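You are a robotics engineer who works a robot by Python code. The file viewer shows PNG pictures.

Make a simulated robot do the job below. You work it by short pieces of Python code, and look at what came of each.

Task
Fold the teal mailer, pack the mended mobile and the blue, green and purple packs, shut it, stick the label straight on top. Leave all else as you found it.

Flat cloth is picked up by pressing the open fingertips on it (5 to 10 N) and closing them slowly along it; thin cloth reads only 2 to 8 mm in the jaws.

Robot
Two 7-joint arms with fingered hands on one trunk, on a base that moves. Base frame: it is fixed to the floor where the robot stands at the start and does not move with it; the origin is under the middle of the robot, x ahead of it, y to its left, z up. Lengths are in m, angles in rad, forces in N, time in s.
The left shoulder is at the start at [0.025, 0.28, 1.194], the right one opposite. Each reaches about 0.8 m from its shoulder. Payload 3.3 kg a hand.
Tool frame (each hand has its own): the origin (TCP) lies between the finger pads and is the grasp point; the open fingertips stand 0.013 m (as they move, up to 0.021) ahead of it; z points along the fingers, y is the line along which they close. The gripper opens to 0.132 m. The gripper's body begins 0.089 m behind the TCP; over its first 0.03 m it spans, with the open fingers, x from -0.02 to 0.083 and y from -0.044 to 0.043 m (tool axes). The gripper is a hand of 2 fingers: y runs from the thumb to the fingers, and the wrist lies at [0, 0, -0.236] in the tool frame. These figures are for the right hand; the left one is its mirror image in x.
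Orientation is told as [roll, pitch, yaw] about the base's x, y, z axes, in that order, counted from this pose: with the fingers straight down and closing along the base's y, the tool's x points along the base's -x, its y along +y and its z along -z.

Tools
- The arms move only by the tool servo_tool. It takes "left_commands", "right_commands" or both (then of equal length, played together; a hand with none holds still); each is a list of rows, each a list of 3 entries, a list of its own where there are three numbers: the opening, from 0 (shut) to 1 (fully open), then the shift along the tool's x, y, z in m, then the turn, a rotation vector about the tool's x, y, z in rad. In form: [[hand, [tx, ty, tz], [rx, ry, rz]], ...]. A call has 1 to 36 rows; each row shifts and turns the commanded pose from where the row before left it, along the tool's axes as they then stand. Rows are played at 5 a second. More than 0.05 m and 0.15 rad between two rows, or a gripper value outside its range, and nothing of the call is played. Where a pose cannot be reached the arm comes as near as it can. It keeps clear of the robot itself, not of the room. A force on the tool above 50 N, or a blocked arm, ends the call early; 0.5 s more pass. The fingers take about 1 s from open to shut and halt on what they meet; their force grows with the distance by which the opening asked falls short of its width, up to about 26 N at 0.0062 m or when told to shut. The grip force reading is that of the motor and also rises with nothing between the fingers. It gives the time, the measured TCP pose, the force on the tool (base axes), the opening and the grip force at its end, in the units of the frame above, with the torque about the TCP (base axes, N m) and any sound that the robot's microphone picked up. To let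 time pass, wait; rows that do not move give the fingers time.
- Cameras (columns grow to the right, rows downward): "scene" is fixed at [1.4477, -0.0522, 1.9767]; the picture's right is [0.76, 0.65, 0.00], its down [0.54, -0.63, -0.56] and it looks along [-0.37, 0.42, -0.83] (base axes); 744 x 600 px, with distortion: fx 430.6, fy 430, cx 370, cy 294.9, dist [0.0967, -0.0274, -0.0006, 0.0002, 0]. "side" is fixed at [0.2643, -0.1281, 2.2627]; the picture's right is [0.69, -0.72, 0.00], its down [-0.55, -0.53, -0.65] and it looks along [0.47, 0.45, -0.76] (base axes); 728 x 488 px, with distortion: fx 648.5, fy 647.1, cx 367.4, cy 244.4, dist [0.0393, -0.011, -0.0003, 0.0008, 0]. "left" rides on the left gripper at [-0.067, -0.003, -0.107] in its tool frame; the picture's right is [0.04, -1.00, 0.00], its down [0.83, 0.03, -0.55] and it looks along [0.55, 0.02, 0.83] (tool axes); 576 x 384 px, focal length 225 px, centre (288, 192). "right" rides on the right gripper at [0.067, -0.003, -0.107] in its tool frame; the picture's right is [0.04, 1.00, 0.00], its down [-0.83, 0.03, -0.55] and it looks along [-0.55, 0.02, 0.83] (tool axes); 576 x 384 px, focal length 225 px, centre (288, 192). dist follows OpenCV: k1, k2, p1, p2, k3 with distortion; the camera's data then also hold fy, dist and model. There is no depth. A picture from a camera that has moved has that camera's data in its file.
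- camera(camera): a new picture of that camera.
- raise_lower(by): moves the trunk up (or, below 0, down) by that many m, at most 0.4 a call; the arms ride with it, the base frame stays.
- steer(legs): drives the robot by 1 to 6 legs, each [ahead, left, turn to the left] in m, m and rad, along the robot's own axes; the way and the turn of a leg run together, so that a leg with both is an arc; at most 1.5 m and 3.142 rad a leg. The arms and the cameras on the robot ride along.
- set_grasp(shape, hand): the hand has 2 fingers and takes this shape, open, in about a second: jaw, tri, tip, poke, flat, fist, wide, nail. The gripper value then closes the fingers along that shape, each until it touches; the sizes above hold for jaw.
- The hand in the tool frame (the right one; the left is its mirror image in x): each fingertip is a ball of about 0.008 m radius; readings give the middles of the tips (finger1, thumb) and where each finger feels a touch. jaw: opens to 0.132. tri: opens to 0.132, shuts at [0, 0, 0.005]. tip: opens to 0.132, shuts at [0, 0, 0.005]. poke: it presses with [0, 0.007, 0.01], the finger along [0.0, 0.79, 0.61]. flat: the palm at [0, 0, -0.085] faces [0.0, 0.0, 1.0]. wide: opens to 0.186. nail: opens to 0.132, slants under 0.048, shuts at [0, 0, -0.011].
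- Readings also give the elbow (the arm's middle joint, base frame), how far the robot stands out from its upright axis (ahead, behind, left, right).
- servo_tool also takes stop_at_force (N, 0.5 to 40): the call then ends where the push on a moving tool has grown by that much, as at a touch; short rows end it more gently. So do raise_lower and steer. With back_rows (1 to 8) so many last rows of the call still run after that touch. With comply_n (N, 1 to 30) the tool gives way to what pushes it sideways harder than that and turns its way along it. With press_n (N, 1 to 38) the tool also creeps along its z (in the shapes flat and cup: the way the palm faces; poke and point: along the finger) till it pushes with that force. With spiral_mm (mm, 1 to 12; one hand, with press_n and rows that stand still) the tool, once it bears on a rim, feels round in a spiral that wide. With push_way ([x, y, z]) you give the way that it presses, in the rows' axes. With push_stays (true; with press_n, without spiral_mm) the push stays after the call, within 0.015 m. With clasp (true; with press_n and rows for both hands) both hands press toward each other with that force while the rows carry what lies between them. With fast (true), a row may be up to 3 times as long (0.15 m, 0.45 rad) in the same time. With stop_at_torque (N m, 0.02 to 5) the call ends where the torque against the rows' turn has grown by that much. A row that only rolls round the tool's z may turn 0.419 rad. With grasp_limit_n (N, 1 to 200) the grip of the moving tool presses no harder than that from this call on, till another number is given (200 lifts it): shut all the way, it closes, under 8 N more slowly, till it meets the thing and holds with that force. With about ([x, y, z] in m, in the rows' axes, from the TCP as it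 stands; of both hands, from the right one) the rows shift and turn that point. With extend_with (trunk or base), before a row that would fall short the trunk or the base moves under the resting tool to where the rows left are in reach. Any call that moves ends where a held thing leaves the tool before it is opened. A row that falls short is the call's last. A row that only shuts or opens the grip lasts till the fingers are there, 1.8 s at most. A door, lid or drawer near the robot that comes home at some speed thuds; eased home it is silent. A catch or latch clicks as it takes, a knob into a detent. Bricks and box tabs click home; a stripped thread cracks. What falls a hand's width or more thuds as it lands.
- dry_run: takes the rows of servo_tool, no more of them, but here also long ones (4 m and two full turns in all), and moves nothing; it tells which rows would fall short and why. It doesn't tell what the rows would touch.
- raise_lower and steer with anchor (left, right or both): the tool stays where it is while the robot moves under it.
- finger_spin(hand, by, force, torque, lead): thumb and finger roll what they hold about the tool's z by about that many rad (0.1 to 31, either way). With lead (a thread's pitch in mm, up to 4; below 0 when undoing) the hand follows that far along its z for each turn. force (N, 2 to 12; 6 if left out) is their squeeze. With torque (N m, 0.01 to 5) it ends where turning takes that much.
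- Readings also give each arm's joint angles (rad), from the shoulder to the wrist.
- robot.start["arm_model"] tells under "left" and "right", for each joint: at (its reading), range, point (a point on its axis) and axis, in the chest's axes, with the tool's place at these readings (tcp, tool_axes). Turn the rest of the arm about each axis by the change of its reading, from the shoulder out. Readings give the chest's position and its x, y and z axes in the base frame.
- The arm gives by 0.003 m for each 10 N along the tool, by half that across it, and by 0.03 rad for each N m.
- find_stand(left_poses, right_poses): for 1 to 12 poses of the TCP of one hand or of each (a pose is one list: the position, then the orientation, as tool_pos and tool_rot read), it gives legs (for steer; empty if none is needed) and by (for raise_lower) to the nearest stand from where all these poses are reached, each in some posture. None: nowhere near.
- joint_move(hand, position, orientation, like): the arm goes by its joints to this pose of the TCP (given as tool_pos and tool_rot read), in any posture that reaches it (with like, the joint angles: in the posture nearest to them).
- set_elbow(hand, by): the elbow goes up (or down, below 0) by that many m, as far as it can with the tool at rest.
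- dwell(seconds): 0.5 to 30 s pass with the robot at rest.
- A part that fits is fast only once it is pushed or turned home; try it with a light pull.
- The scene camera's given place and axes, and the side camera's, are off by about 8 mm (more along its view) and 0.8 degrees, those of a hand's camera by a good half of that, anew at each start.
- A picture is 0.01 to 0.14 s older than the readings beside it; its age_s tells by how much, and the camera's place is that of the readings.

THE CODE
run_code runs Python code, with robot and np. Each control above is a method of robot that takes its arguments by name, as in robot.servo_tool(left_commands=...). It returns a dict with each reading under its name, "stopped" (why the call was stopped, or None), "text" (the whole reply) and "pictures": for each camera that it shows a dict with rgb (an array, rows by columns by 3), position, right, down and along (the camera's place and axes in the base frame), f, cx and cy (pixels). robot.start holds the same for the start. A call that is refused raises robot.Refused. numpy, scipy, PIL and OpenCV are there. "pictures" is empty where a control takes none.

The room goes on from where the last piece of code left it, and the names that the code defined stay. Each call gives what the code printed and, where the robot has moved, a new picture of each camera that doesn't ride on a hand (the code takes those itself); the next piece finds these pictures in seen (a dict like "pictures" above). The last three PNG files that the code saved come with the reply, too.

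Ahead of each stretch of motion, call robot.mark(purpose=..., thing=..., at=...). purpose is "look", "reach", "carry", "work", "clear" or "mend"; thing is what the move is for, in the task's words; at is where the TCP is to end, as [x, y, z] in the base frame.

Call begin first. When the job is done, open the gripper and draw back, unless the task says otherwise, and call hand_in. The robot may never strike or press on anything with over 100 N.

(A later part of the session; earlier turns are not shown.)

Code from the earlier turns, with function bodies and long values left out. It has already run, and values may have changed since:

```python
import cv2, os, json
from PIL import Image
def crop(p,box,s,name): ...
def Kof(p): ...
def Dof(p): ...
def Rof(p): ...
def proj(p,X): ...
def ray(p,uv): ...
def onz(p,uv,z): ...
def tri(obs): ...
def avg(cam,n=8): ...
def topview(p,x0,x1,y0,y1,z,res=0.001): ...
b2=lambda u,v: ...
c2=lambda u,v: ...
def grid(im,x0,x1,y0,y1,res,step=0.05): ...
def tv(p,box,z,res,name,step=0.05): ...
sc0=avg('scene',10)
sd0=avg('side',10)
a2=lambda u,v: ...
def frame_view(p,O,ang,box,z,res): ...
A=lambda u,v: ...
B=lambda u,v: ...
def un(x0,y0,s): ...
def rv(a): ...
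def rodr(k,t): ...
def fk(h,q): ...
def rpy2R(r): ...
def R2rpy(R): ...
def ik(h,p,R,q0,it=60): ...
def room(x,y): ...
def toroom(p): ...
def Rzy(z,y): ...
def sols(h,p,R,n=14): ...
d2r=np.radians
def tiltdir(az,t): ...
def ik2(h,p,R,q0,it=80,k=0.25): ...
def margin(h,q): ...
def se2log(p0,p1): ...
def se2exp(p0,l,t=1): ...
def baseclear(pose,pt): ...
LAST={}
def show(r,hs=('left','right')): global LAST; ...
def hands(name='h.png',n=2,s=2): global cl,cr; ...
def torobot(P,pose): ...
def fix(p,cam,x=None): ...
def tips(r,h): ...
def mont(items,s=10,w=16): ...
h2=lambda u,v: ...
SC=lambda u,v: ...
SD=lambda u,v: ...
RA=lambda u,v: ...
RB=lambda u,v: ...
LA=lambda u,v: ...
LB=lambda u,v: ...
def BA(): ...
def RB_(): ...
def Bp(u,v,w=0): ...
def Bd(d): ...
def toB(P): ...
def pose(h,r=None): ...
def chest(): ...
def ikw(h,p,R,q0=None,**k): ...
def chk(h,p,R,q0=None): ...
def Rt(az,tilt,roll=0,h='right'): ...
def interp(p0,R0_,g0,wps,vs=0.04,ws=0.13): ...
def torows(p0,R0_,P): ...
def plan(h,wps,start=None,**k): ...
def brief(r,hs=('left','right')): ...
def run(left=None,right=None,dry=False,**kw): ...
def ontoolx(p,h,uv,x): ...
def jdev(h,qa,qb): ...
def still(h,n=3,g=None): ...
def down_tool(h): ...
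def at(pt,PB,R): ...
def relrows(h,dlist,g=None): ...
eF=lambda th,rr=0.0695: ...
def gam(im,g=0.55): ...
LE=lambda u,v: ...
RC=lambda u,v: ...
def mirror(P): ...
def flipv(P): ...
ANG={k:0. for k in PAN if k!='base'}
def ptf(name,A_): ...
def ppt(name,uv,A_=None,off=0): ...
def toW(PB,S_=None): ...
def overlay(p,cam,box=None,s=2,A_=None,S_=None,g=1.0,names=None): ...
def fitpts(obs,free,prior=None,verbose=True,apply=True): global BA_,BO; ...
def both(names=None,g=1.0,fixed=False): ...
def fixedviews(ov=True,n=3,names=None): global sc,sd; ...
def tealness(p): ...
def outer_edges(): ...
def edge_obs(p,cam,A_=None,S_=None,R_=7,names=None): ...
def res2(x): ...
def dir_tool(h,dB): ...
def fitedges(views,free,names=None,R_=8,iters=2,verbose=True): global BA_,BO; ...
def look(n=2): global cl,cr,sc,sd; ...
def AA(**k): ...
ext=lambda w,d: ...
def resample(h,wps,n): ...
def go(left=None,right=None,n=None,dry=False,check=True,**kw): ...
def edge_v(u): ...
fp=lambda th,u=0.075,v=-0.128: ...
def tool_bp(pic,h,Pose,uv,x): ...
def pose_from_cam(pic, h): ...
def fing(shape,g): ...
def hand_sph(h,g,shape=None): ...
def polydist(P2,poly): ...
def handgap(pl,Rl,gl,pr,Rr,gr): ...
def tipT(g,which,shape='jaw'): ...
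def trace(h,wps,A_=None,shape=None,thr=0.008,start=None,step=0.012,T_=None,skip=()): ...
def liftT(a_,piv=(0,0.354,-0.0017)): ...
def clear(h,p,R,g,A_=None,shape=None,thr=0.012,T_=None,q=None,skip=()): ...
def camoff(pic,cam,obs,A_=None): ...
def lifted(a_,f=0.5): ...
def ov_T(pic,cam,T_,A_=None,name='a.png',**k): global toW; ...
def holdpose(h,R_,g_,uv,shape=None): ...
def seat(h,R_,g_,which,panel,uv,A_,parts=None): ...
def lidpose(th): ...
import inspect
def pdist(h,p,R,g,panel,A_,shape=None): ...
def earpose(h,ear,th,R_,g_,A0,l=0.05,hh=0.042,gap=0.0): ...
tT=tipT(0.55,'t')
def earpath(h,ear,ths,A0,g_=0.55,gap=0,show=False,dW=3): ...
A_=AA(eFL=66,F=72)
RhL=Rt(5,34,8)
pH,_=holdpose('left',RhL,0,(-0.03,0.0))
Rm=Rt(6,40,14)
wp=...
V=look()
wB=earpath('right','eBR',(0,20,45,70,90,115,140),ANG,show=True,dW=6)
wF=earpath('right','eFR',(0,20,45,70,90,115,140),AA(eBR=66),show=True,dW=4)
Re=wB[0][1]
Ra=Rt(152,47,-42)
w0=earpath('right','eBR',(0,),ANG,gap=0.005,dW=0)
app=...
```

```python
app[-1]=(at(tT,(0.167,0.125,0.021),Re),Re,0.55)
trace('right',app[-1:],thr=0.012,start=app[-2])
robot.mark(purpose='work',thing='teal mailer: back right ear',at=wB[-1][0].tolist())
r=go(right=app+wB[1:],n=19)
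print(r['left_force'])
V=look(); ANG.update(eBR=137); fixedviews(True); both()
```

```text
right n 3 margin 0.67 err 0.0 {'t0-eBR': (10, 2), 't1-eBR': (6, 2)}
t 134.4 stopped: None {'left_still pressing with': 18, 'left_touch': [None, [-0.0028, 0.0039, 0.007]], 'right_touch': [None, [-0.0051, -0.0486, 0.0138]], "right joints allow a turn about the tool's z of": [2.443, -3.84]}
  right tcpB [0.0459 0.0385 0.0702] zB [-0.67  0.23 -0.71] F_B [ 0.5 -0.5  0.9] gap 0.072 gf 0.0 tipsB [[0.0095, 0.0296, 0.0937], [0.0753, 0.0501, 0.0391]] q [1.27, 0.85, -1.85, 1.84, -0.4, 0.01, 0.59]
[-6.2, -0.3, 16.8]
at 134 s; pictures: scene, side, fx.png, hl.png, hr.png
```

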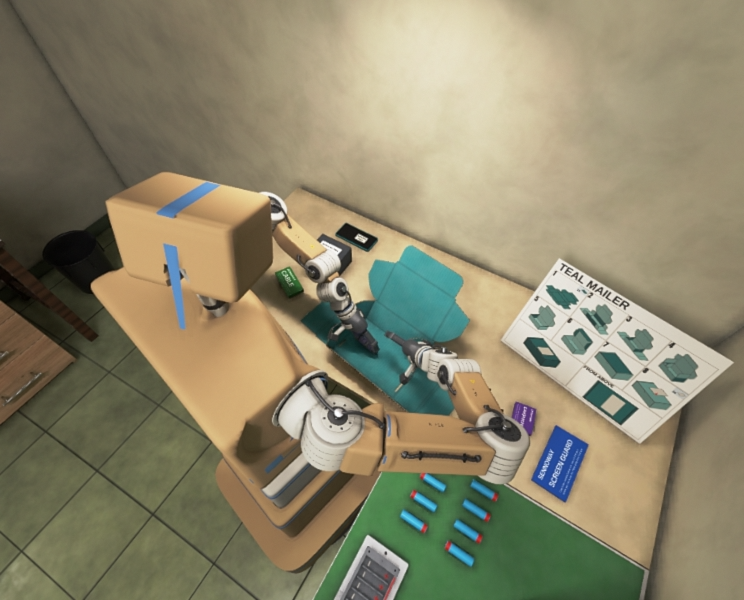

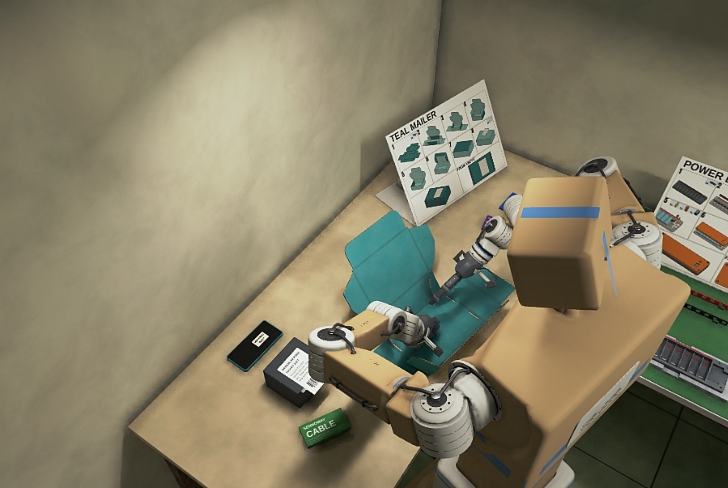

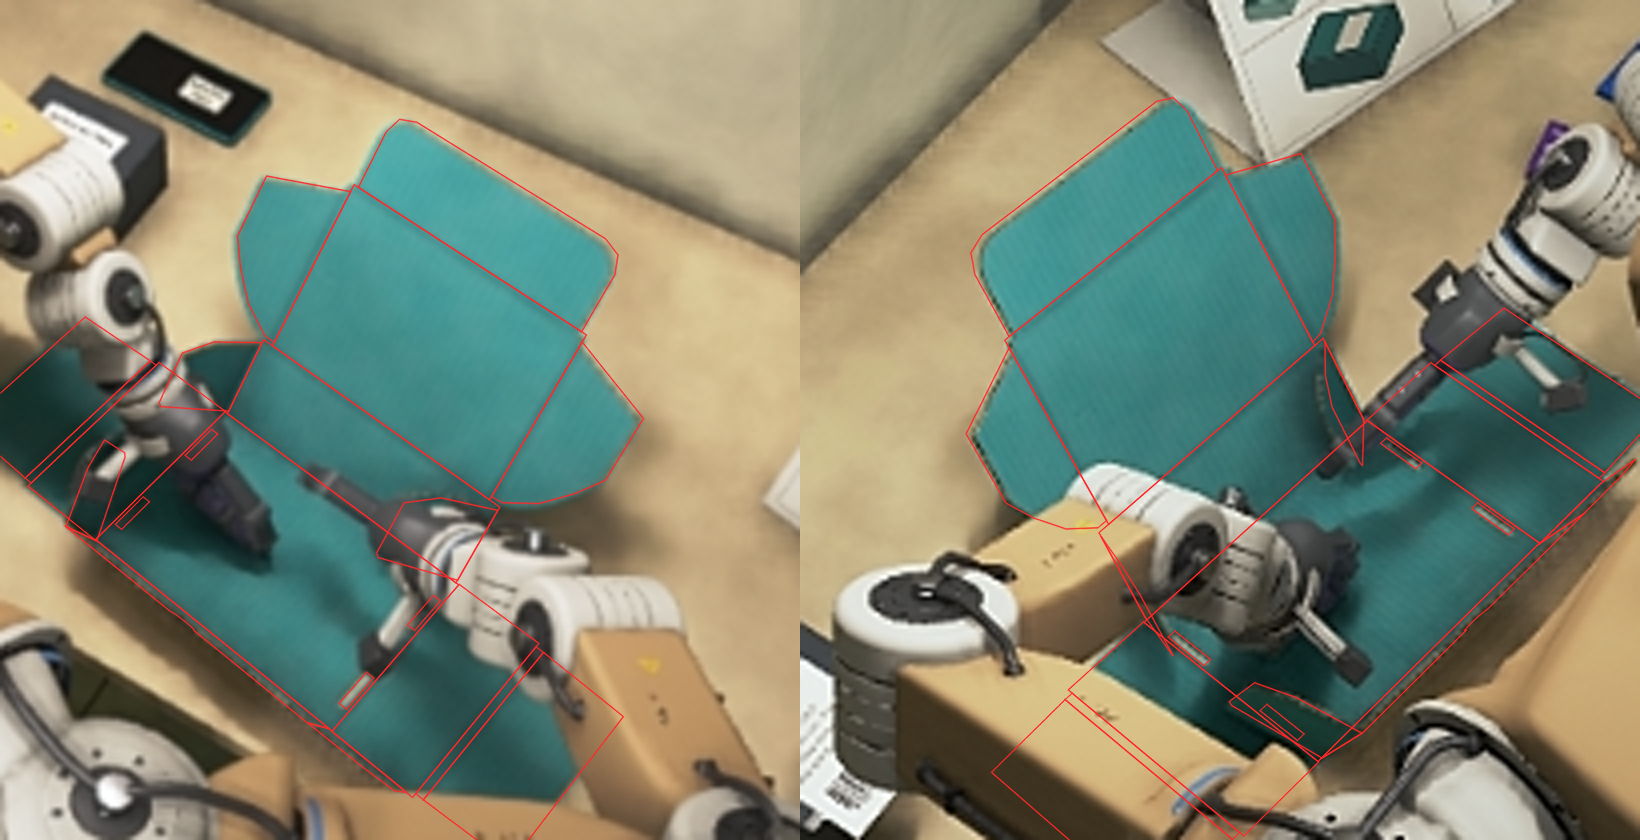

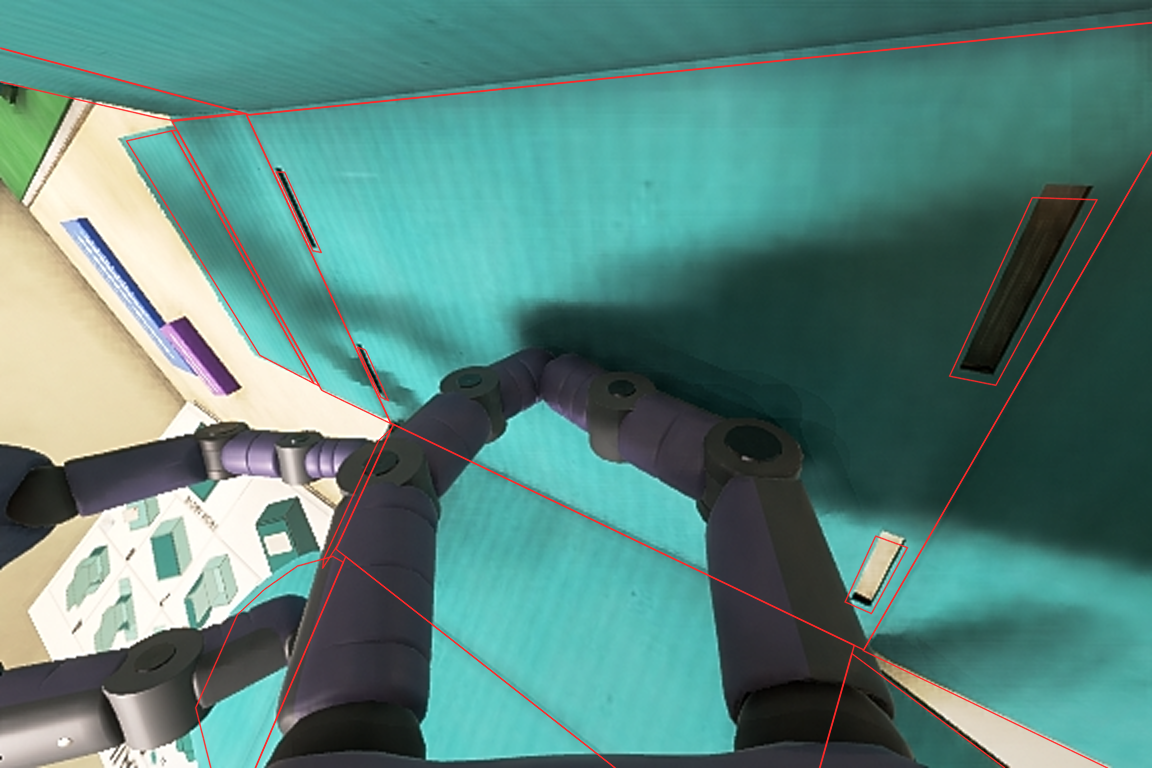

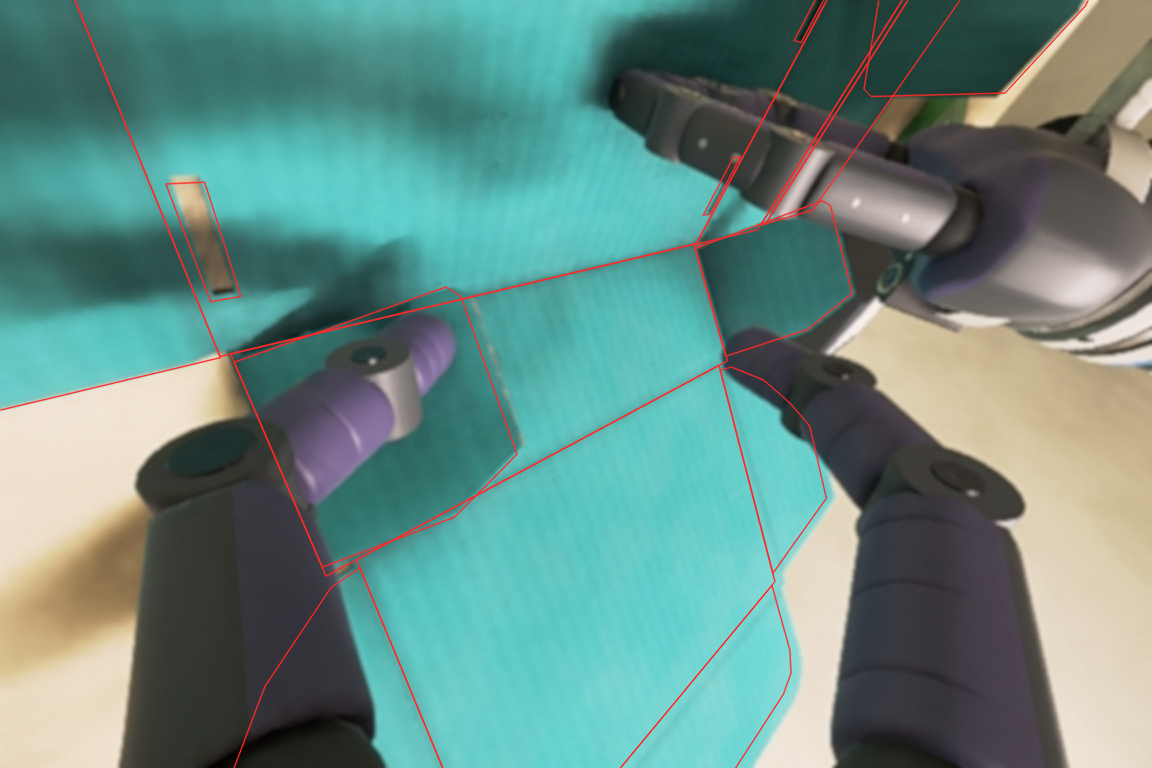

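```python
Ra=Rt(161,48,-25); Rb=wF[0][1]
mid=[(at(tT,(0.110,0.034,0.042),Ra),Ra,0.55),(at(tT,(0.155,0.002,0.045),Ra),Ra,0.55),(at(tT,(0.192,-0.047,0.045),Rb),Rb,0.55),(at(tT,(0.201,-0.088,0.040),Rb),Rb,0.55),(at(tT,(0.190,-0.107,0.035),Rb),Rb,0.55),(at(tT,(0.166,-0.104,0.032),Rb),Rb,0.55)]
trace('right',mid[1:],AA(eBR=68),start=mid[0])
print('camera lowest',[round(toB(w[0]+w[1]@np.array([0.068,0,-0.107]))[2],3) for w in mid])
robot.mark(purpose='work',thing='teal mailer: front right ear',at=wF[-1][0].tolist())
r=go(right=mid+wF[1:],n=17)
print(r['left_force'])
V=look(); ANG.update(eBR=68,eFR=137); fixedviews(True); both()
```

```text
right n 20 margin 0.37 err 0.0 {'t0-eBR': (0, 1), 't1-eBR': (0, 0), 'ttip-eBR': (2, 1), 'ttip-eFR': (4, 19), 't0-eFR': (4, 19), 't1-eFR': (3, 19)}
camera lowest [np.float64(0.126), np.float64(0.129), np.float64(0.131), np.float64(0.126), np.float64(0.121), np.float64(0.118)]
t 138.3 stopped: None {'left_still pressing with': 18, 'left_touch': [None, [-0.0035, 0.0037, 0.0072]], 'right_touch': [None, [0.0046, -0.041, 0.0087]], "right joints allow a turn about the tool's z of": [2.443, -3.665]}
  right tcpB [ 0.047  -0.0549  0.0756] zB [-0.71  0.11 -0.7 ] F_B [1.  1.  0.2] gap 0.0723 gf 0.0 tipsB [[0.0122, -0.0649, 0.101], [0.0752, -0.0437, 0.0432]] q [1.27, 0.99, -1.92, 2.09, -0.42, 0.0, 0.58]
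[-6.0, 0.4, 17.6]
at 138 s; pictures: scene, side, fx.png, hl.png, hr.png
```

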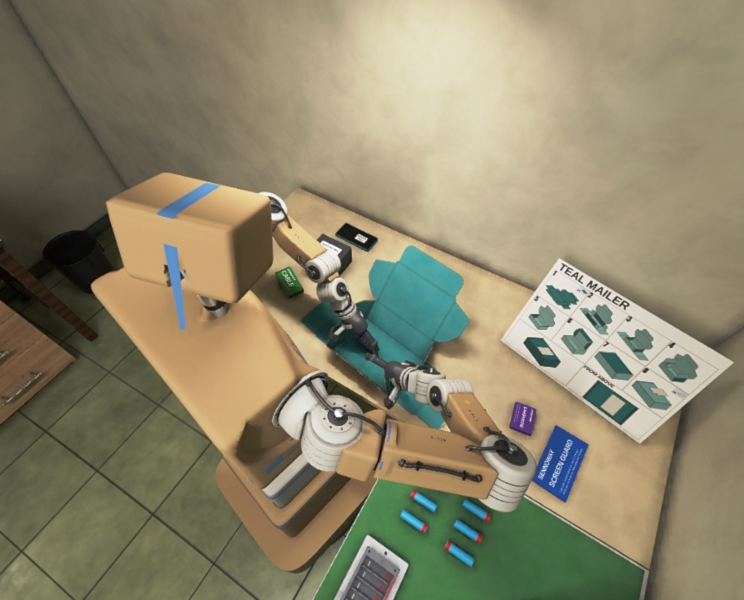

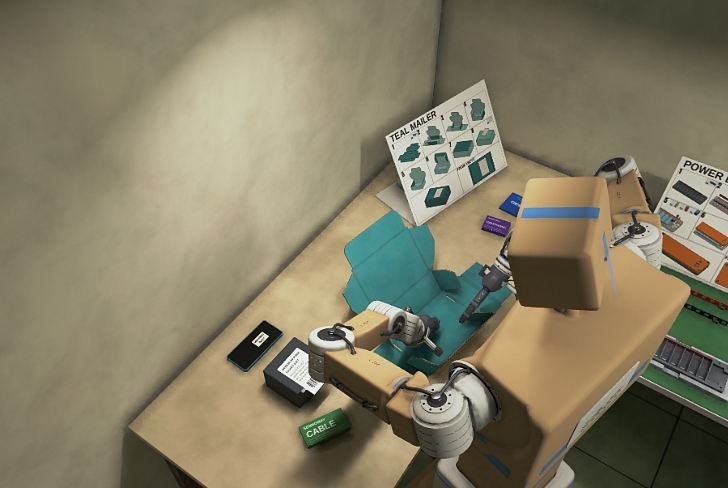

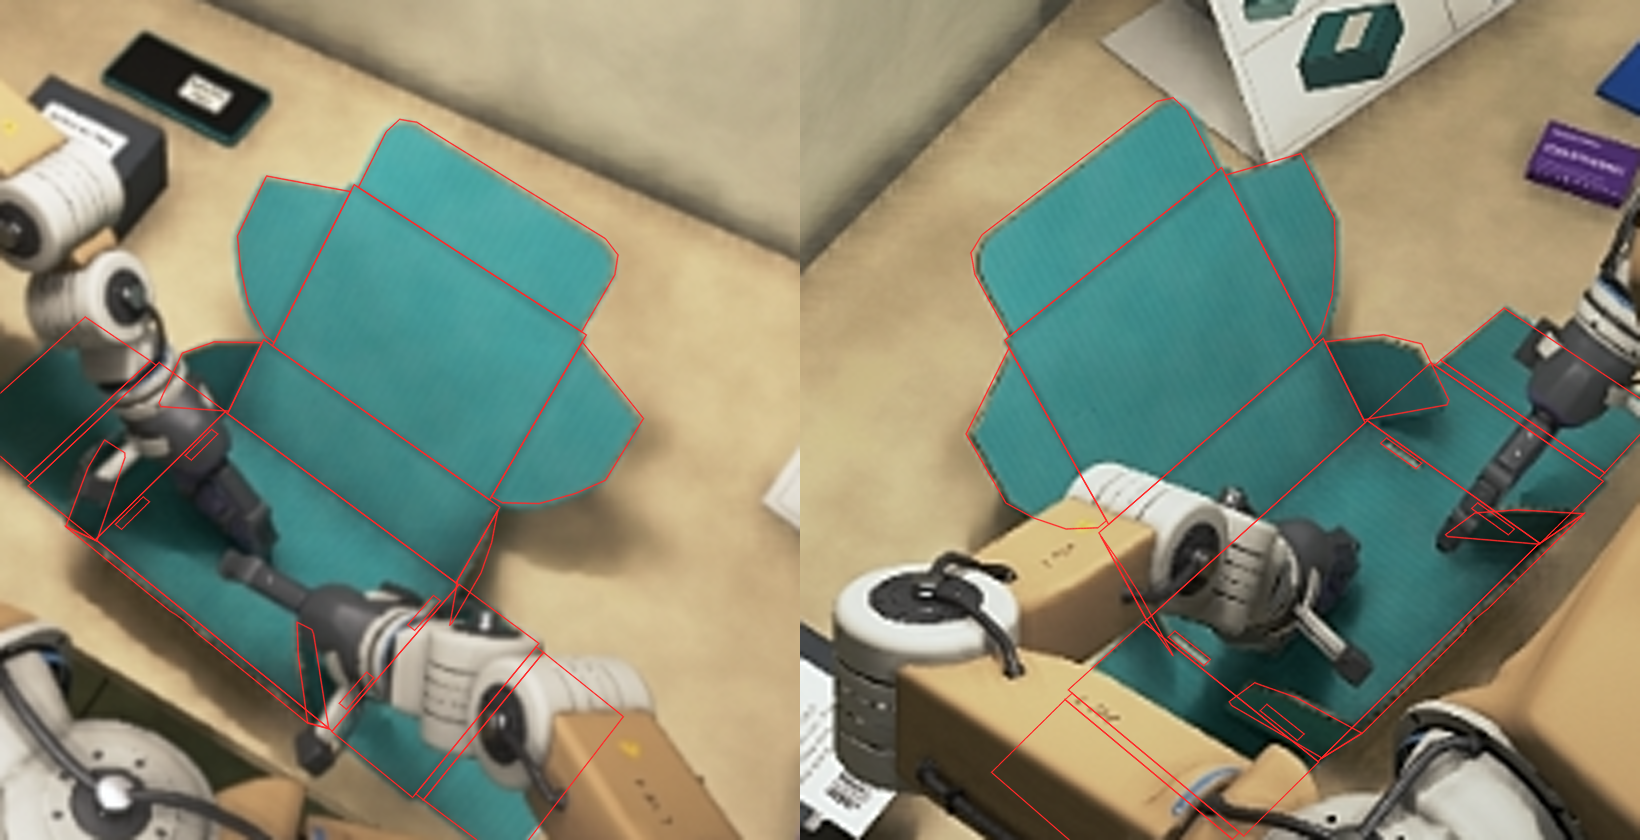

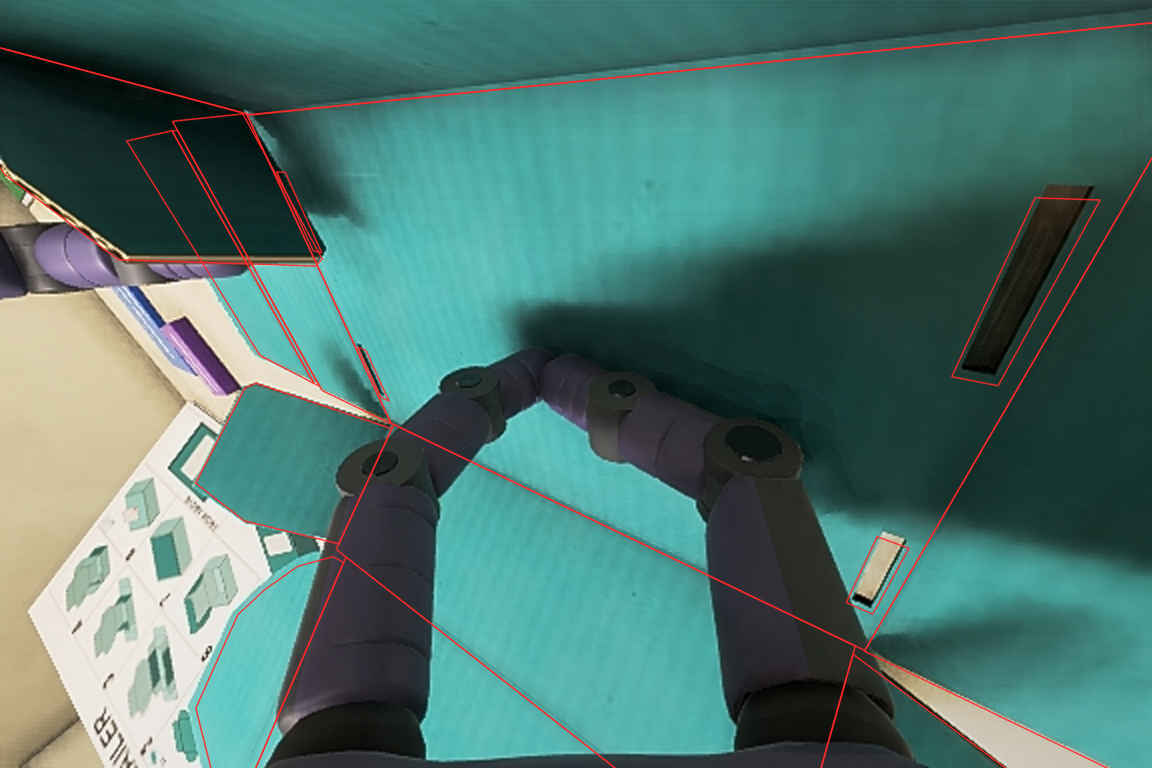

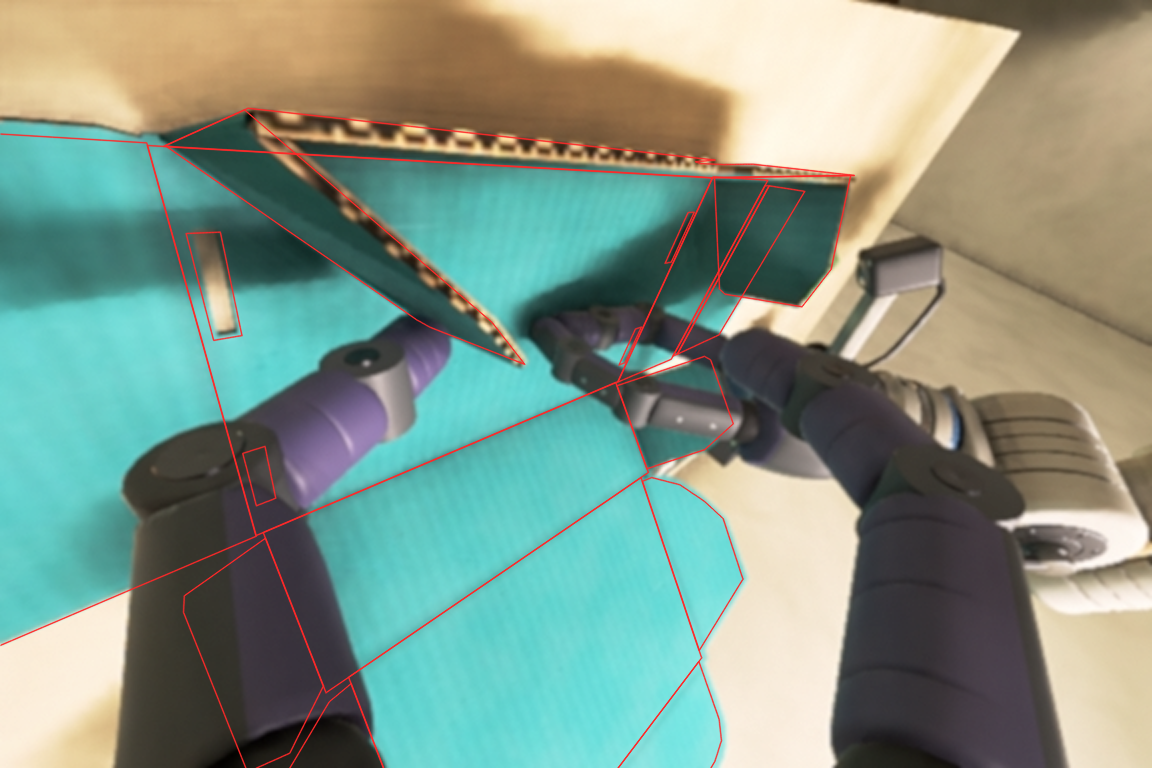

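```python
def twotip(T,F,back):
    """thumb and finger tip centres (box frame) and the wished direction to the wrist -> p,R,g"""
    T,F,back=map(lambda x:np.array(x,float),(T,F,back)); y=F-T; s=np.linalg.norm(y); y/=s
    z=-(back-(back@y)*y); z/=np.linalg.norm(z); R=RB_()@np.c_[np.cross(y,z),y,z]
    return Bp(*((T+F)/2))-R[:,2]*0.005,R,float(np.clip((s/2-0.0085)/0.066,0,1))
def bk(az,tilt,sg=1):
    a_,t_=d2r(az),d2r(tilt); return np.array([-sg*np.cos(a_)*np.sin(t_),-np.sin(a_)*np.sin(t_),np.cos(t_)])
def flapA(S,psi,f,A0=None,split=0.5):
    A_=dict(ANG if A0 is None else A0); A_['o'+S]=psi; A_['s'+S]=f*split; A_['i'+S]=f*(1-split); return A_
def flappose(S,psi,f,rt,vt,d,vf,az,tilt,gap=0.0,split=0.5):
    sg=1 if S=='R' else -1; A_=flapA(S,psi,f,split=split)
    T=ppt('o'+S,(sg*(0.1145+rt),vt),A_,-0.0105)[0]; F=ppt('i'+S,(sg*(0.192+d),vf),A_,-0.0105-gap)[0]
    return twotip(T,F,bk(az,tilt,sg))
KS=np.array([ # psi f rt vt d vf az tilt gap
(25,0,0.072,-0.052,0.035,-0.008,135,66,0.002),
(50,0,0.060,-0.045,0.033,0.012,135,66,0.003),
(70,0,0.056,-0.038,0.035,0.014,138,66,0.003),
(88,5,0.055,-0.030,0.040,0.012,145,66,0.0),
(89,25,0.055,-0.020,0.045,0.008,152,62,0.0),
(89,45,0.053,-0.010,0.048,0.004,162,54,0.0),
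(89,70,0.050,-0.003,0.050,0.002,170,40,0.0),
(89,90,0.046,0.0,0.050,0.0,175,28,0.0),
(89,115,0.040,0.0,0.047,0.0,175,18,0.0),
(89,140,0.034,0.0,0.043,0.0,170,12,0.0),
(89,165,0.030,0.0,0.041,0.0,160,10,0.0),
(89,178,0.029,0.0,0.040,0.0,160,10,0.0)])
def zinfo(R):
    z=RB_().T@R[:,2]; return 'az %d tilt %d'%(np.degrees(np.arctan2(z[1],z[0])),np.degrees(np.arccos(-z[2])))
for S,h in(('R','right'),('L','left')):
    q=np.array(LAST[h+'_joint angles'])
    for k in KS:
        p,R,g=flappose(S,*k); q,e=ikw(h,p,R,q,it=60); A_=flapA(S,k[0],k[1],AA(**{'eF'+S:89,'eB'+S:89}))
        print(S,k[:2],zinfo(R),'g %.2f'%g,'m %.2f e %.1f'%(margin(h,q),e*1000),q.round(2),clear(h,p,R,g,A_,thr=0.006,q=q),handgap(*pose('left'),0,p,R,g) if S=='R' else '')
print([j['range'] for j in robot.start['arm_model']['right']['joints']] if 'joints' in robot.start['arm_model']['right'] else robot.start['arm_model']['right'].keys())
```

```text
R [25.  0.] az 132 tilt 66 g 0.32 m 0.76 e 0.0 [ 0.42  1.26 -1.64  1.76  0.51  0.31  2.15] {'ttip-oR': 0, 't0-oR': 0, 't1-oR': 2, 'ttip-sR': 0, 't0-sR': -2, 't1-sR': -2, 'ftip-iR': 2, 'f0-iR': 1, 'f1-iR': -2, 'f2-iR': 3, 'ttip-iR': 1, 't0-iR': -2, 't1-iR': -3} ('f1', 'ttip', 187)
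R [50.  0.] az 134 tilt 66 g 0.45 m 0.62 e 0.0 [ 0.47  1.29 -1.57  1.89  0.38  0.22  1.86] {'ttip-oR': 0, 't0-oR': 1, 't1-oR': 3, 'ttip-sR': 5, 't0-sR': 3, 't1-sR': 3, 'ftip-iR': 3, 'f0-iR': 4, 't1-iR': 4} ('f1', 'ttip', 163)
R [70.  0.] az 135 tilt 68 g 0.45 m 0.56 e 0.0 [ 0.45  1.28 -1.53  1.96  0.36  0.18  1.57] {'ttip-oR': 0, 't0-oR': 3, 'ftip-iR': 3} ('f2', 'ttip', 144)
R [88.  5.] az 144 tilt 67 g 0.45 m 0.56 e 0.0 [ 0.56  1.26 -1.49  1.96  0.16  0.23  1.26] {'ttip-eFR': 3, 'ttip-oR': 0, 't0-oR': 5, 'ftip-iR': 0, 'f0-iR': 5} ('f2', 'ttip', 126)
R [89. 25.] az 151 tilt 65 g 0.45 m 0.59 e 0.0 [ 0.66  1.23 -1.46  1.92 -0.05  0.29  1.  ] {'ttip-eFR': 2, 'ttip-oR': 0, 't0-oR': 5, 'ftip-iR': 0, 'f0-iR': 6} ('f2', 'ftip', 117)
R [89. 45.] az 161 tilt 58 g 0.46 m 0.66 e 0.0 [ 0.85  1.16 -1.45  1.85 -0.38  0.33  0.8 ] {'ttip-oR': 0, 't0-oR': 6, 'ftip-iR': 0} ('f2', 'ftip', 99)
R [89. 70.] az 170 tilt 43 g 0.47 m 0.66 e 0.0 [ 1.11  1.02 -1.53  1.85 -0.72  0.18  0.77] {'ttip-oR': 0, 't0-oR': 5, 'ftip-iR': 0} ('f2', 'ftip', 76)
R [89. 90.] az 175 tilt 32 g 0.45 m 0.63 e 0.0 [ 1.31  0.87 -1.7   1.84 -0.84  0.09  0.84] {'ttip-oR': 0, 't0-oR': 4, 'ftip-iR': 0} ('f2', 'ftip', 62)
R [ 89. 115.] az 175 tilt 22 g 0.38 m 0.57 e 0.0 [ 1.45  0.72 -1.86  1.85 -0.9  -0.02  1.  ] {'ttip-oR': 0, 't0-oR': 4, 'ftip-iR': 0, 'f0-iR': 6} ('f2', 'ftip', 60)
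R [ 89. 140.] az 172 tilt 15 g 0.28 m 0.53 e 0.0 [ 1.5   0.63 -1.94  1.85 -0.93 -0.09  1.1 ] {'ttip-oR': 0, 't0-oR': 4, 'ftip-iR': 0, 'f0-iR': 5} ('f2', 'f1', 67)
R [ 89. 165.] az 158 tilt 9 g 0.16 m 0.49 e 0.0 [ 1.54  0.54 -2.01  1.86 -0.98 -0.17  1.2 ] {'ttip-oR': 0, 't0-oR': 4, 'ftip-iR': 0, 'f0-iR': 4} ('f2', 'f2', 69)
R [ 89. 178.] az 150 tilt 6 g 0.09 m 0.47 e 0.0 [ 1.55  0.5  -2.03  1.85 -1.   -0.18  1.23] {'ttip-oR': 0, 't0-oR': 4, 'ftip-iR': 0, 'f0-iR': 3} ('f2', 'f2', 72)
L [25.  0.] az 47 tilt 66 g 0.32 m 0.50 e 0.0 [ 0.17  0.84 -1.57  2.01  0.73 -0.25  1.71] {'ttip-oL': 0, 't0-oL': 0, 't1-oL': 2, 'ttip-sL': 0, 't0-sL': -2, 't1-sL': -2, 'ftip-iL': 2, 'f0-iL': 1, 'f1-iL': -2, 'f2-iL': 3, 'ttip-iL': 1, 't0-iL': -2, 't1-iL': -3} 
L [50.  0.] az 45 tilt 66 g 0.45 m 0.40 e 0.0 [ 0.2   0.82 -1.49  2.11  0.63 -0.38  1.41] {'ttip-oL': 0, 't0-oL': 1, 't1-oL': 3, 'ttip-sL': 5, 't0-sL': 3, 't1-sL': 3, 'ftip-iL': 3, 'f0-iL': 4, 't1-iL': 4} 
L [70.  0.] az 44 tilt 68 g 0.45 m 0.39 e 0.0 [ 0.19  0.76 -1.45  2.13  0.61 -0.4   1.1 ] {'ttip-oL': 0, 't0-oL': 3, 'ftip-iL': 3} 
L [88.  5.] az 35 tilt 67 g 0.45 m 0.39 e 0.0 [ 0.35  0.77 -1.45  2.12  0.38 -0.43  0.94] {'ttip-eFL': 3, 'ttip-oL': 0, 't0-oL': 5, 'ftip-iL': 0, 'f0-iL': 5} 
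L [89. 25.] az 28 tilt 65 g 0.45 m 0.40 e 0.0 [ 0.49  0.79 -1.46  2.11  0.15 -0.41  0.85] {'ttip-eFL': 2, 'ttip-oL': 0, 't0-oL': 5, 'ftip-iL': 0, 'f0-iL': 6} 
L [89. 45.] az 18 tilt 58 g 0.46 m 0.45 e 0.0 [ 0.72  0.77 -1.45  2.06 -0.23 -0.36  0.91] {'ttip-oL': 0, 't0-oL': 6, 'ftip-iL': 0} 
L [89. 70.] az 9 tilt 43 g 0.47 m 0.54 e 0.0 [ 1.03  0.61 -1.51  1.98 -0.66 -0.37  1.15] {'ttip-oL': 0, 't0-oL': 5, 'ftip-iL': 0} 
L [89. 90.] az 4 tilt 32 g 0.45 m 0.65 e 0.0 [ 1.27  0.43 -1.68  1.87 -0.82 -0.29  1.33] {'ttip-oL': 0, 't0-oL': 4, 'ftip-iL': 0} 
L [ 89. 115.] az 4 tilt 22 g 0.38 m 0.58 e 0.0 [ 1.43  0.23 -1.85  1.76 -0.89 -0.23  1.53] {'ttip-oL': 0, 't0-oL': 4, 'ftip-iL': 0, 'f0-iL': 6} 
L [ 89. 140.] az 7 tilt 15 g 0.28 m 0.51 e 0.0 [ 1.49  0.1  -1.93  1.69 -0.95 -0.19  1.62] {'ttip-oL': 0, 't0-oL': 4, 'ftip-iL': 0, 'f0-iL': 5} 
L [ 89. 165.] az 21 tilt 9 g 0.16 m 0.39 e 0.0 [ 1.52 -0.01 -1.99  1.63 -1.02 -0.16  1.7 ] {'ttip-oL': 0, 't0-oL': 4, 'ftip-iL': 0, 'f0-iL': 4} 
L [ 89. 178.] az 29 tilt 6 g 0.09 m 0.36 e 0.0 [ 1.53 -0.04 -2.01  1.6  -1.04 -0.13  1.71] {'ttip-oL': 0, 't0-oL': 4, 'ftip-iL': 0, 'f0-iL': 3} 
dict_keys(['at', 'range', 'point', 'axis', 'slides', 'tcp', 'tool_axes'])
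at 138 s; pictures: none, as the robot has not moved
```

```python
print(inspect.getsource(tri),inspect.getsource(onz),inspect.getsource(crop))
a=cv2.resize(sc0['rgb'][380:600,340:660],None,fx=3,fy=3,interpolation=cv2.INTER_CUBIC)
b=cv2.resize(sd0['rgb'][150:370,420:728],None,fx=3,fy=3,interpolation=cv2.INTER_CUBIC)
Image.fromarray(np.hstack([a,b])).save('c.png')
```

```text
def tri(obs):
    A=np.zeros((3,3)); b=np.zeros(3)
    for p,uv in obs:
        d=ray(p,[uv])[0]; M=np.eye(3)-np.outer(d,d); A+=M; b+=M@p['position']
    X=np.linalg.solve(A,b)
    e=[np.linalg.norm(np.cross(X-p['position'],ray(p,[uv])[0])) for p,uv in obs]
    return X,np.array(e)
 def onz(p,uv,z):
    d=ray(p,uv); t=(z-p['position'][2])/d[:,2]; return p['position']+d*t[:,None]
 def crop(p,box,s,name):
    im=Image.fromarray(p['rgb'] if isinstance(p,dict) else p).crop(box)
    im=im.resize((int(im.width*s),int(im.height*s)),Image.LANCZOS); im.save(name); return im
at 138 s; pictures: c.png
```

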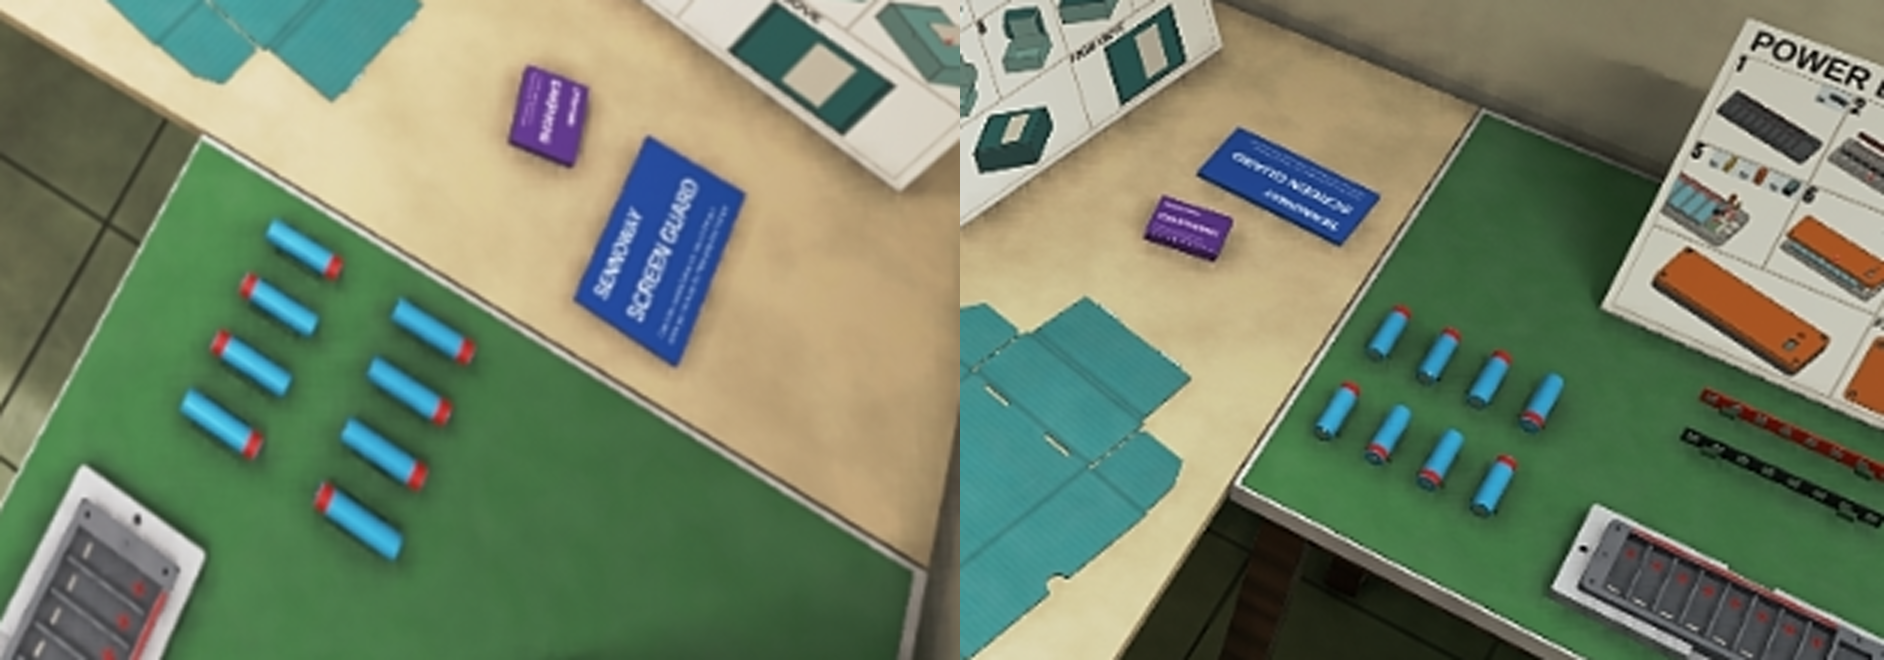

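```python
S0=fix(sc0,'scene'); D0=fix(sd0,'side')
def T2(a,b): 
    X,e=tri([(S0,(340+(a[0]+.5)/3-.5,380+(a[1]+.5)/3-.5)),(D0,(420+(b[0]-960+.5)/3-.5,150+(b[1]+.5)/3-.5))]); return X.round(4),(e*1000).round(1),toB(X).round(3)
print('green corner',T2((202,135),(1233,487))); print('far corner',T2((925,572),(1481,109)))
for a,b in [((304,248),(1336,410)),((279,305),(1388,434)),((251,362),(1440,459)),((222,424),(1493,485)),((433,331),(1388,333)),((410,392),(1438,356)),((385,455),(1488,378)),((358,521),(1541,402))]: print('bat',T2(a,b))
for a,b in [((650,136),(1198,173)),((746,193),(1238,127)),((677,366),(1380,194)),((575,299),(1343,243))]: print('blue',T2(a,b))
for a,b in [((528,65),(1144,232)),((590,86),(1163,196)),((574,158),(1233,214)),((510,139),(1216,252))]: print('purple',T2(a,b))
```

```text
green corner (array([1.2777, 0.2987, 0.8134]), array([0.4, 0.4]), array([ 0.191, -0.106, -0.008]))
far corner (array([1.8666, 0.3987, 0.8134]), array([0.4, 0.4]), array([ 0.78 , -0.007, -0.008]))
bat (array([1.4028, 0.276 , 0.8305]), array([0., 0.]), array([ 0.316, -0.129,  0.009]))
bat (array([1.4127, 0.2266, 0.8297]), array([0.1, 0.1]), array([ 0.326, -0.178,  0.009]))
bat (array([1.4203, 0.1775, 0.8305]), array([0., 0.]), array([ 0.333, -0.227,  0.009]))
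bat (array([1.4289, 0.1284, 0.8293]), array([0.3, 0.3]), array([ 0.342, -0.277,  0.008]))
bat (array([1.5171, 0.2934, 0.8286]), array([0.3, 0.3]), array([ 0.43 , -0.112,  0.008]))
bat (array([1.5268, 0.2443, 0.8268]), array([0.1, 0.1]), array([ 0.44 , -0.161,  0.006]))
bat (array([1.5353, 0.1957, 0.8273]), array([0.7, 0.7]), array([ 0.448, -0.209,  0.006]))
bat (array([1.5432, 0.1459, 0.8283]), array([0.4, 0.4]), array([ 0.456, -0.259,  0.007]))
blue (array([1.5748, 0.5569, 0.82  ]), array([1.6, 1.6]), array([ 0.488,  0.152, -0.001]))
blue (array([1.6565, 0.565 , 0.8227]), array([0.8, 0.8]), array([0.57 , 0.16 , 0.002]))
blue (array([1.6732, 0.4016, 0.8248]), array([0., 0.]), array([ 0.586, -0.004,  0.004]))
blue (array([1.5905, 0.3918, 0.8244]), array([0.9, 0.9]), array([ 0.504, -0.013,  0.003]))
purple (array([1.4632, 0.5418, 0.8267]), array([0.4, 0.4]), array([0.377, 0.137, 0.006]))
purple (array([1.5138, 0.5577, 0.8307]), array([1.4, 1.4]), array([0.427, 0.153, 0.01 ]))
purple (array([1.5338, 0.4871, 0.8398]), array([0.8, 0.8]), array([0.447, 0.082, 0.019]))
purple (array([1.4852, 0.4701, 0.8329]), array([0.8, 0.8]), array([0.398, 0.065, 0.012]))
at 138 s; pictures: none, as the robot has not moved
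```

```python
_hs=hand_sph
def hand_sph(h,g,shape=None):
    nm,C,rad=_hs(h,g,shape); sx=1 if h=='right' else -1
    return nm+['bump'],np.vstack([C,[-sx*0.028,0,-0.135]]),np.r_[rad,0.019]
BATP=np.array([(1.366,0.282),(1.55,0.312),(1.58,0.14),(1.395,0.11)])
_cl=clear
def clear(h,p,R,g,A_=None,shape=None,thr=0.012,T_=None,q=None,skip=()):
    out=_cl(h,p,R,g,A_,shape,thr,T_,q,skip); nm,C,rad=hand_sph(h,g,shape); W_=p+C@R.T
    d=np.hypot(polydist(W_[:,:2],BATP),np.maximum(W_[:,2]-0.840,0))-rad
    if d.min()<max(thr,0.02): out[nm[d.argmin()]+'-bat']=round(float(d.min())*1000)
    return out
def inspose(S,back=0.0,w=0.0115,az=140,tilt=60):
    sg=1 if S=='R' else -1; o=np.array([0.766,-0.643,0])*back
    T=np.array([0.207,-0.050,w])+o; F=T+0.04*np.array([np.sin(d2r(az)),-np.cos(d2r(az)),0])
    return twotip(T*[sg,1,1],F*[sg,1,1],bk(az,tilt,sg))
stg=inspose('R',0.058,0.013); print(toB(stg[0]),zinfo(stg[1]),stg[2])
Ra=Rt(168,46,-5); Rb=Rt(158,50,35); Rc_=Rt(146,56,75)
wp=[(at(tipT(0.5,'t'),(0.112,-0.016,0.048),Ra),Ra,0.5),(at(tipT(0.35,'t'),(0.175,-0.015,0.055),Rb),Rb,0.35),(at(tipT(0.2,'t'),(0.235,-0.07,0.04),Rc_),Rc_,0.2),stg]
trace('right',wp[1:],AA(eFR=68),start=wp[0],thr=0.012)
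print(clear('right',*stg,AA(eFR=68)))
for tau in (10,12,14):
    print(tau,[clear('right',*inspose('R',b_),AA(eFR=68),T_=liftT(tau,(0,0.0745,-0.0017)),thr=0.006) for b_ in(0.058,0.04,0.02,0)])
go(right=wp,dry=True)
```

```text
[ 0.2676 -0.0748  0.0155] az 140 tilt 59 0.17424242424242412
right n 27 margin 0.58 err 0.0 {'t0-eFR': (-3, 2), 't1-eFR': (-3, 1), 'ttip-eFR': (-3, 3), 't2-bat': (20, 24), 'ttip-table': (6, 26), 't1-bat': (10, 26), 'ftip-iR': (11, 26), 'ftip-table': (6, 26), 'f0-table': (9, 26), 't0-table': (9, 26)}
{'ftip-iR': 11, 'ftip-table': 6, 'f0-table': 9, 'ttip-table': 6, 't0-table': 9, 't1-bat': 10}
10 [{'ftip-table': 4, 'ttip-table': 4, 't1-bat': 8}, {'ftip-iR': -1, 'f0-iR': 0, 'ttip-iR': 6, 'ftip-table': 4, 'ttip-table': 4, 't2-bat': 16}, {'ftip-iR': -3, 'f0-iR': -9, 'f1-iR': -6, 'ttip-iR': 2, 't0-iR': 0, 't1-iR': 3, 'ftip-table': 4, 'ttip-table': 4, 'bump-bat': 19}, {'ftip-iR': -6, 'f0-iR': -9, 'f1-iR': -6, 'ttip-iR': 0, 't0-iR': -4, 't1-iR': -7, 'ftip-table': 4, 'ttip-table': 4, 'bump-bat': 19}]
12 [{'ftip-table': 4, 'ttip-table': 4, 't1-bat': 8}, {'ftip-iR': 3, 'f0-iR': 3, 'ftip-table': 4, 'ttip-table': 4, 't2-bat': 16}, {'ftip-iR': 0, 'f0-iR': -5, 'f1-iR': -6, 't0-iR': 4, 't1-iR': 5, 'ftip-table': 4, 'ttip-table': 4, 'bump-bat': 19}, {'ftip-iR': -2, 'f0-iR': -8, 'f1-iR': -10, 'ttip-iR': 4, 't0-iR': 0, 't1-iR': -2, 'ftip-table': 4, 'ttip-table': 4, 'bump-bat': 19}]
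14 [{'ftip-table': 4, 'ttip-table': 4, 't1-bat': 8}, {'ftip-table': 4, 'ttip-table': 4, 't2-bat': 16}, {'ftip-iR': 4, 'f0-iR': -1, 'f1-iR': -3, 'ftip-table': 4, 'ttip-table': 4, 'bump-bat': 19}, {'ftip-iR': 1, 'f0-iR': -5, 'f1-iR': -10, 't0-iR': 5, 't1-iR': 2, 'ftip-table': 4, 'ttip-table': 4, 'bump-bat': 19}]
DRY 20 every row is in reach
right fingertips at the last pose, as now bent (base frame): [[1.381, 0.367, 0.835], [1.325, 0.299, 0.836]]
at 138 s; pictures: scene, side
```

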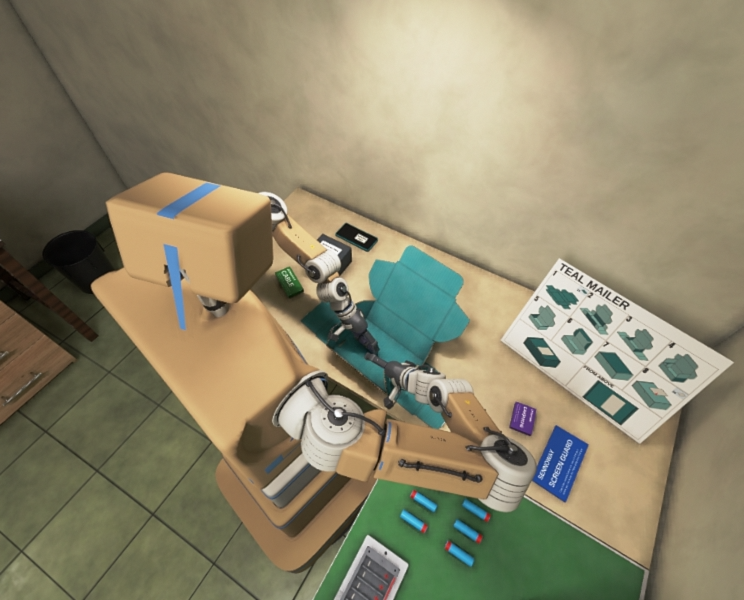

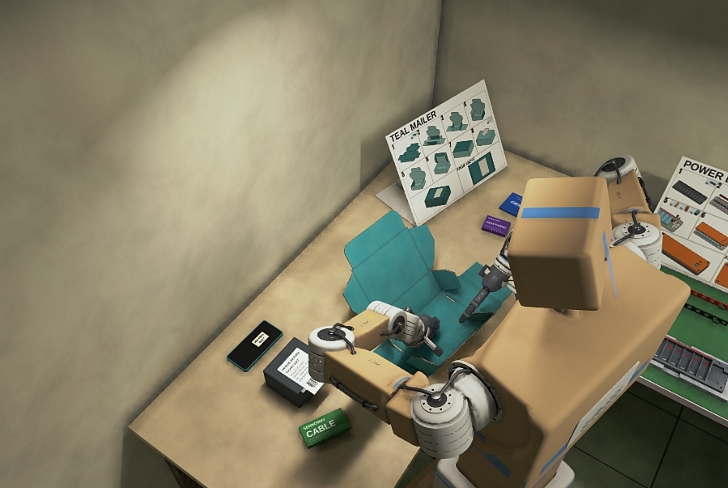

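```python
def inspose(S,back=0.0,w=0.0115,az=138,tilt=59,span=0.03,T0=(0.197,-0.054)):
    sg=1 if S=='R' else -1; o=np.array([0.6,-0.8,0])*back
    T=np.array([*T0,w])+o; F=T+span*np.array([np.sin(d2r(az)),-np.cos(d2r(az)),0])
    return twotip(T*[sg,1,1],F*[sg,1,1],bk(az,tilt,sg))
stg=inspose('R',0.066,0.020); print(toB(stg[0]),zinfo(stg[1]),stg[2])
wp=[(at(tipT(0.5,'t'),(0.110,-0.010,0.048),Ra),Ra,0.5),(at(tipT(0.3,'t'),(0.17,-0.008,0.055),Rb),Rb,0.3),(at(tipT(0.15,'t'),(0.222,-0.075,0.045),Rc_),Rc_,0.15),stg]
trace('right',wp[1:],AA(eFR=68),start=wp[0],thr=0.012)
for tau in (13,):
    print(tau,[clear('right',*inspose('R',b_,w_),AA(eFR=68),T_=liftT(tau,(0,0.0745,-0.0017)),thr=0.006) for b_,w_ in((0.066,0.02),(0.045,0.014),(0.02,0.0115),(0,0.0115))])
robot.mark(purpose='reach',thing='teal mailer: right side flap',at=stg[0].tolist())
r=go(right=wp)
V=look(); ANG.update(eFR=68); fixedviews(True); both()
```

```text
[ 0.2498 -0.0985  0.0226] az 138 tilt 58 0.09848484848484838
right n 27 margin 0.60 err 0.0 {'t0-eFR': (2, 2), 't1-eFR': (2, 1), 'ttip-eFR': (2, 4)}
13 [{}, {'f0-iR': 2, 'f1-iR': -1}, {'ftip-iR': 6, 'f0-iR': 0, 'f1-iR': -10, 'f2-iR': 3, 'ftip-table': 4, 'ttip-table': 4}, {'t0-sR': 6, 't1-sR': 5, 'ftip-iR': 2, 'f0-iR': -4, 'f1-iR': -11, 'f2-iR': -3, 't0-iR': 4, 't1-iR': 1, 'ftip-table': 4, 'ttip-table': 4}]
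t 142.9 stopped: None {'left_still pressing with': 18, 'left_touch': [None, [-0.0031, 0.0041, 0.0068]], "right joints allow a turn about the tool's z of": [0.524, -5.411]}
  right tcpB [ 0.2523 -0.0975  0.0231] zB [-0.63  0.58 -0.52] F_B [-0.2 -0.2 -0.8] gap 0.0125 gf 0.0 tipsB [[0.2595, -0.0838, 0.0205], [0.2395, -0.1059, 0.0213]] q [0.56, 1.42, -1.89, 1.77, 0.48, 0.42, 2.39]
at 143 s; pictures: scene, side, fx.png, hl.png, hr.png
```

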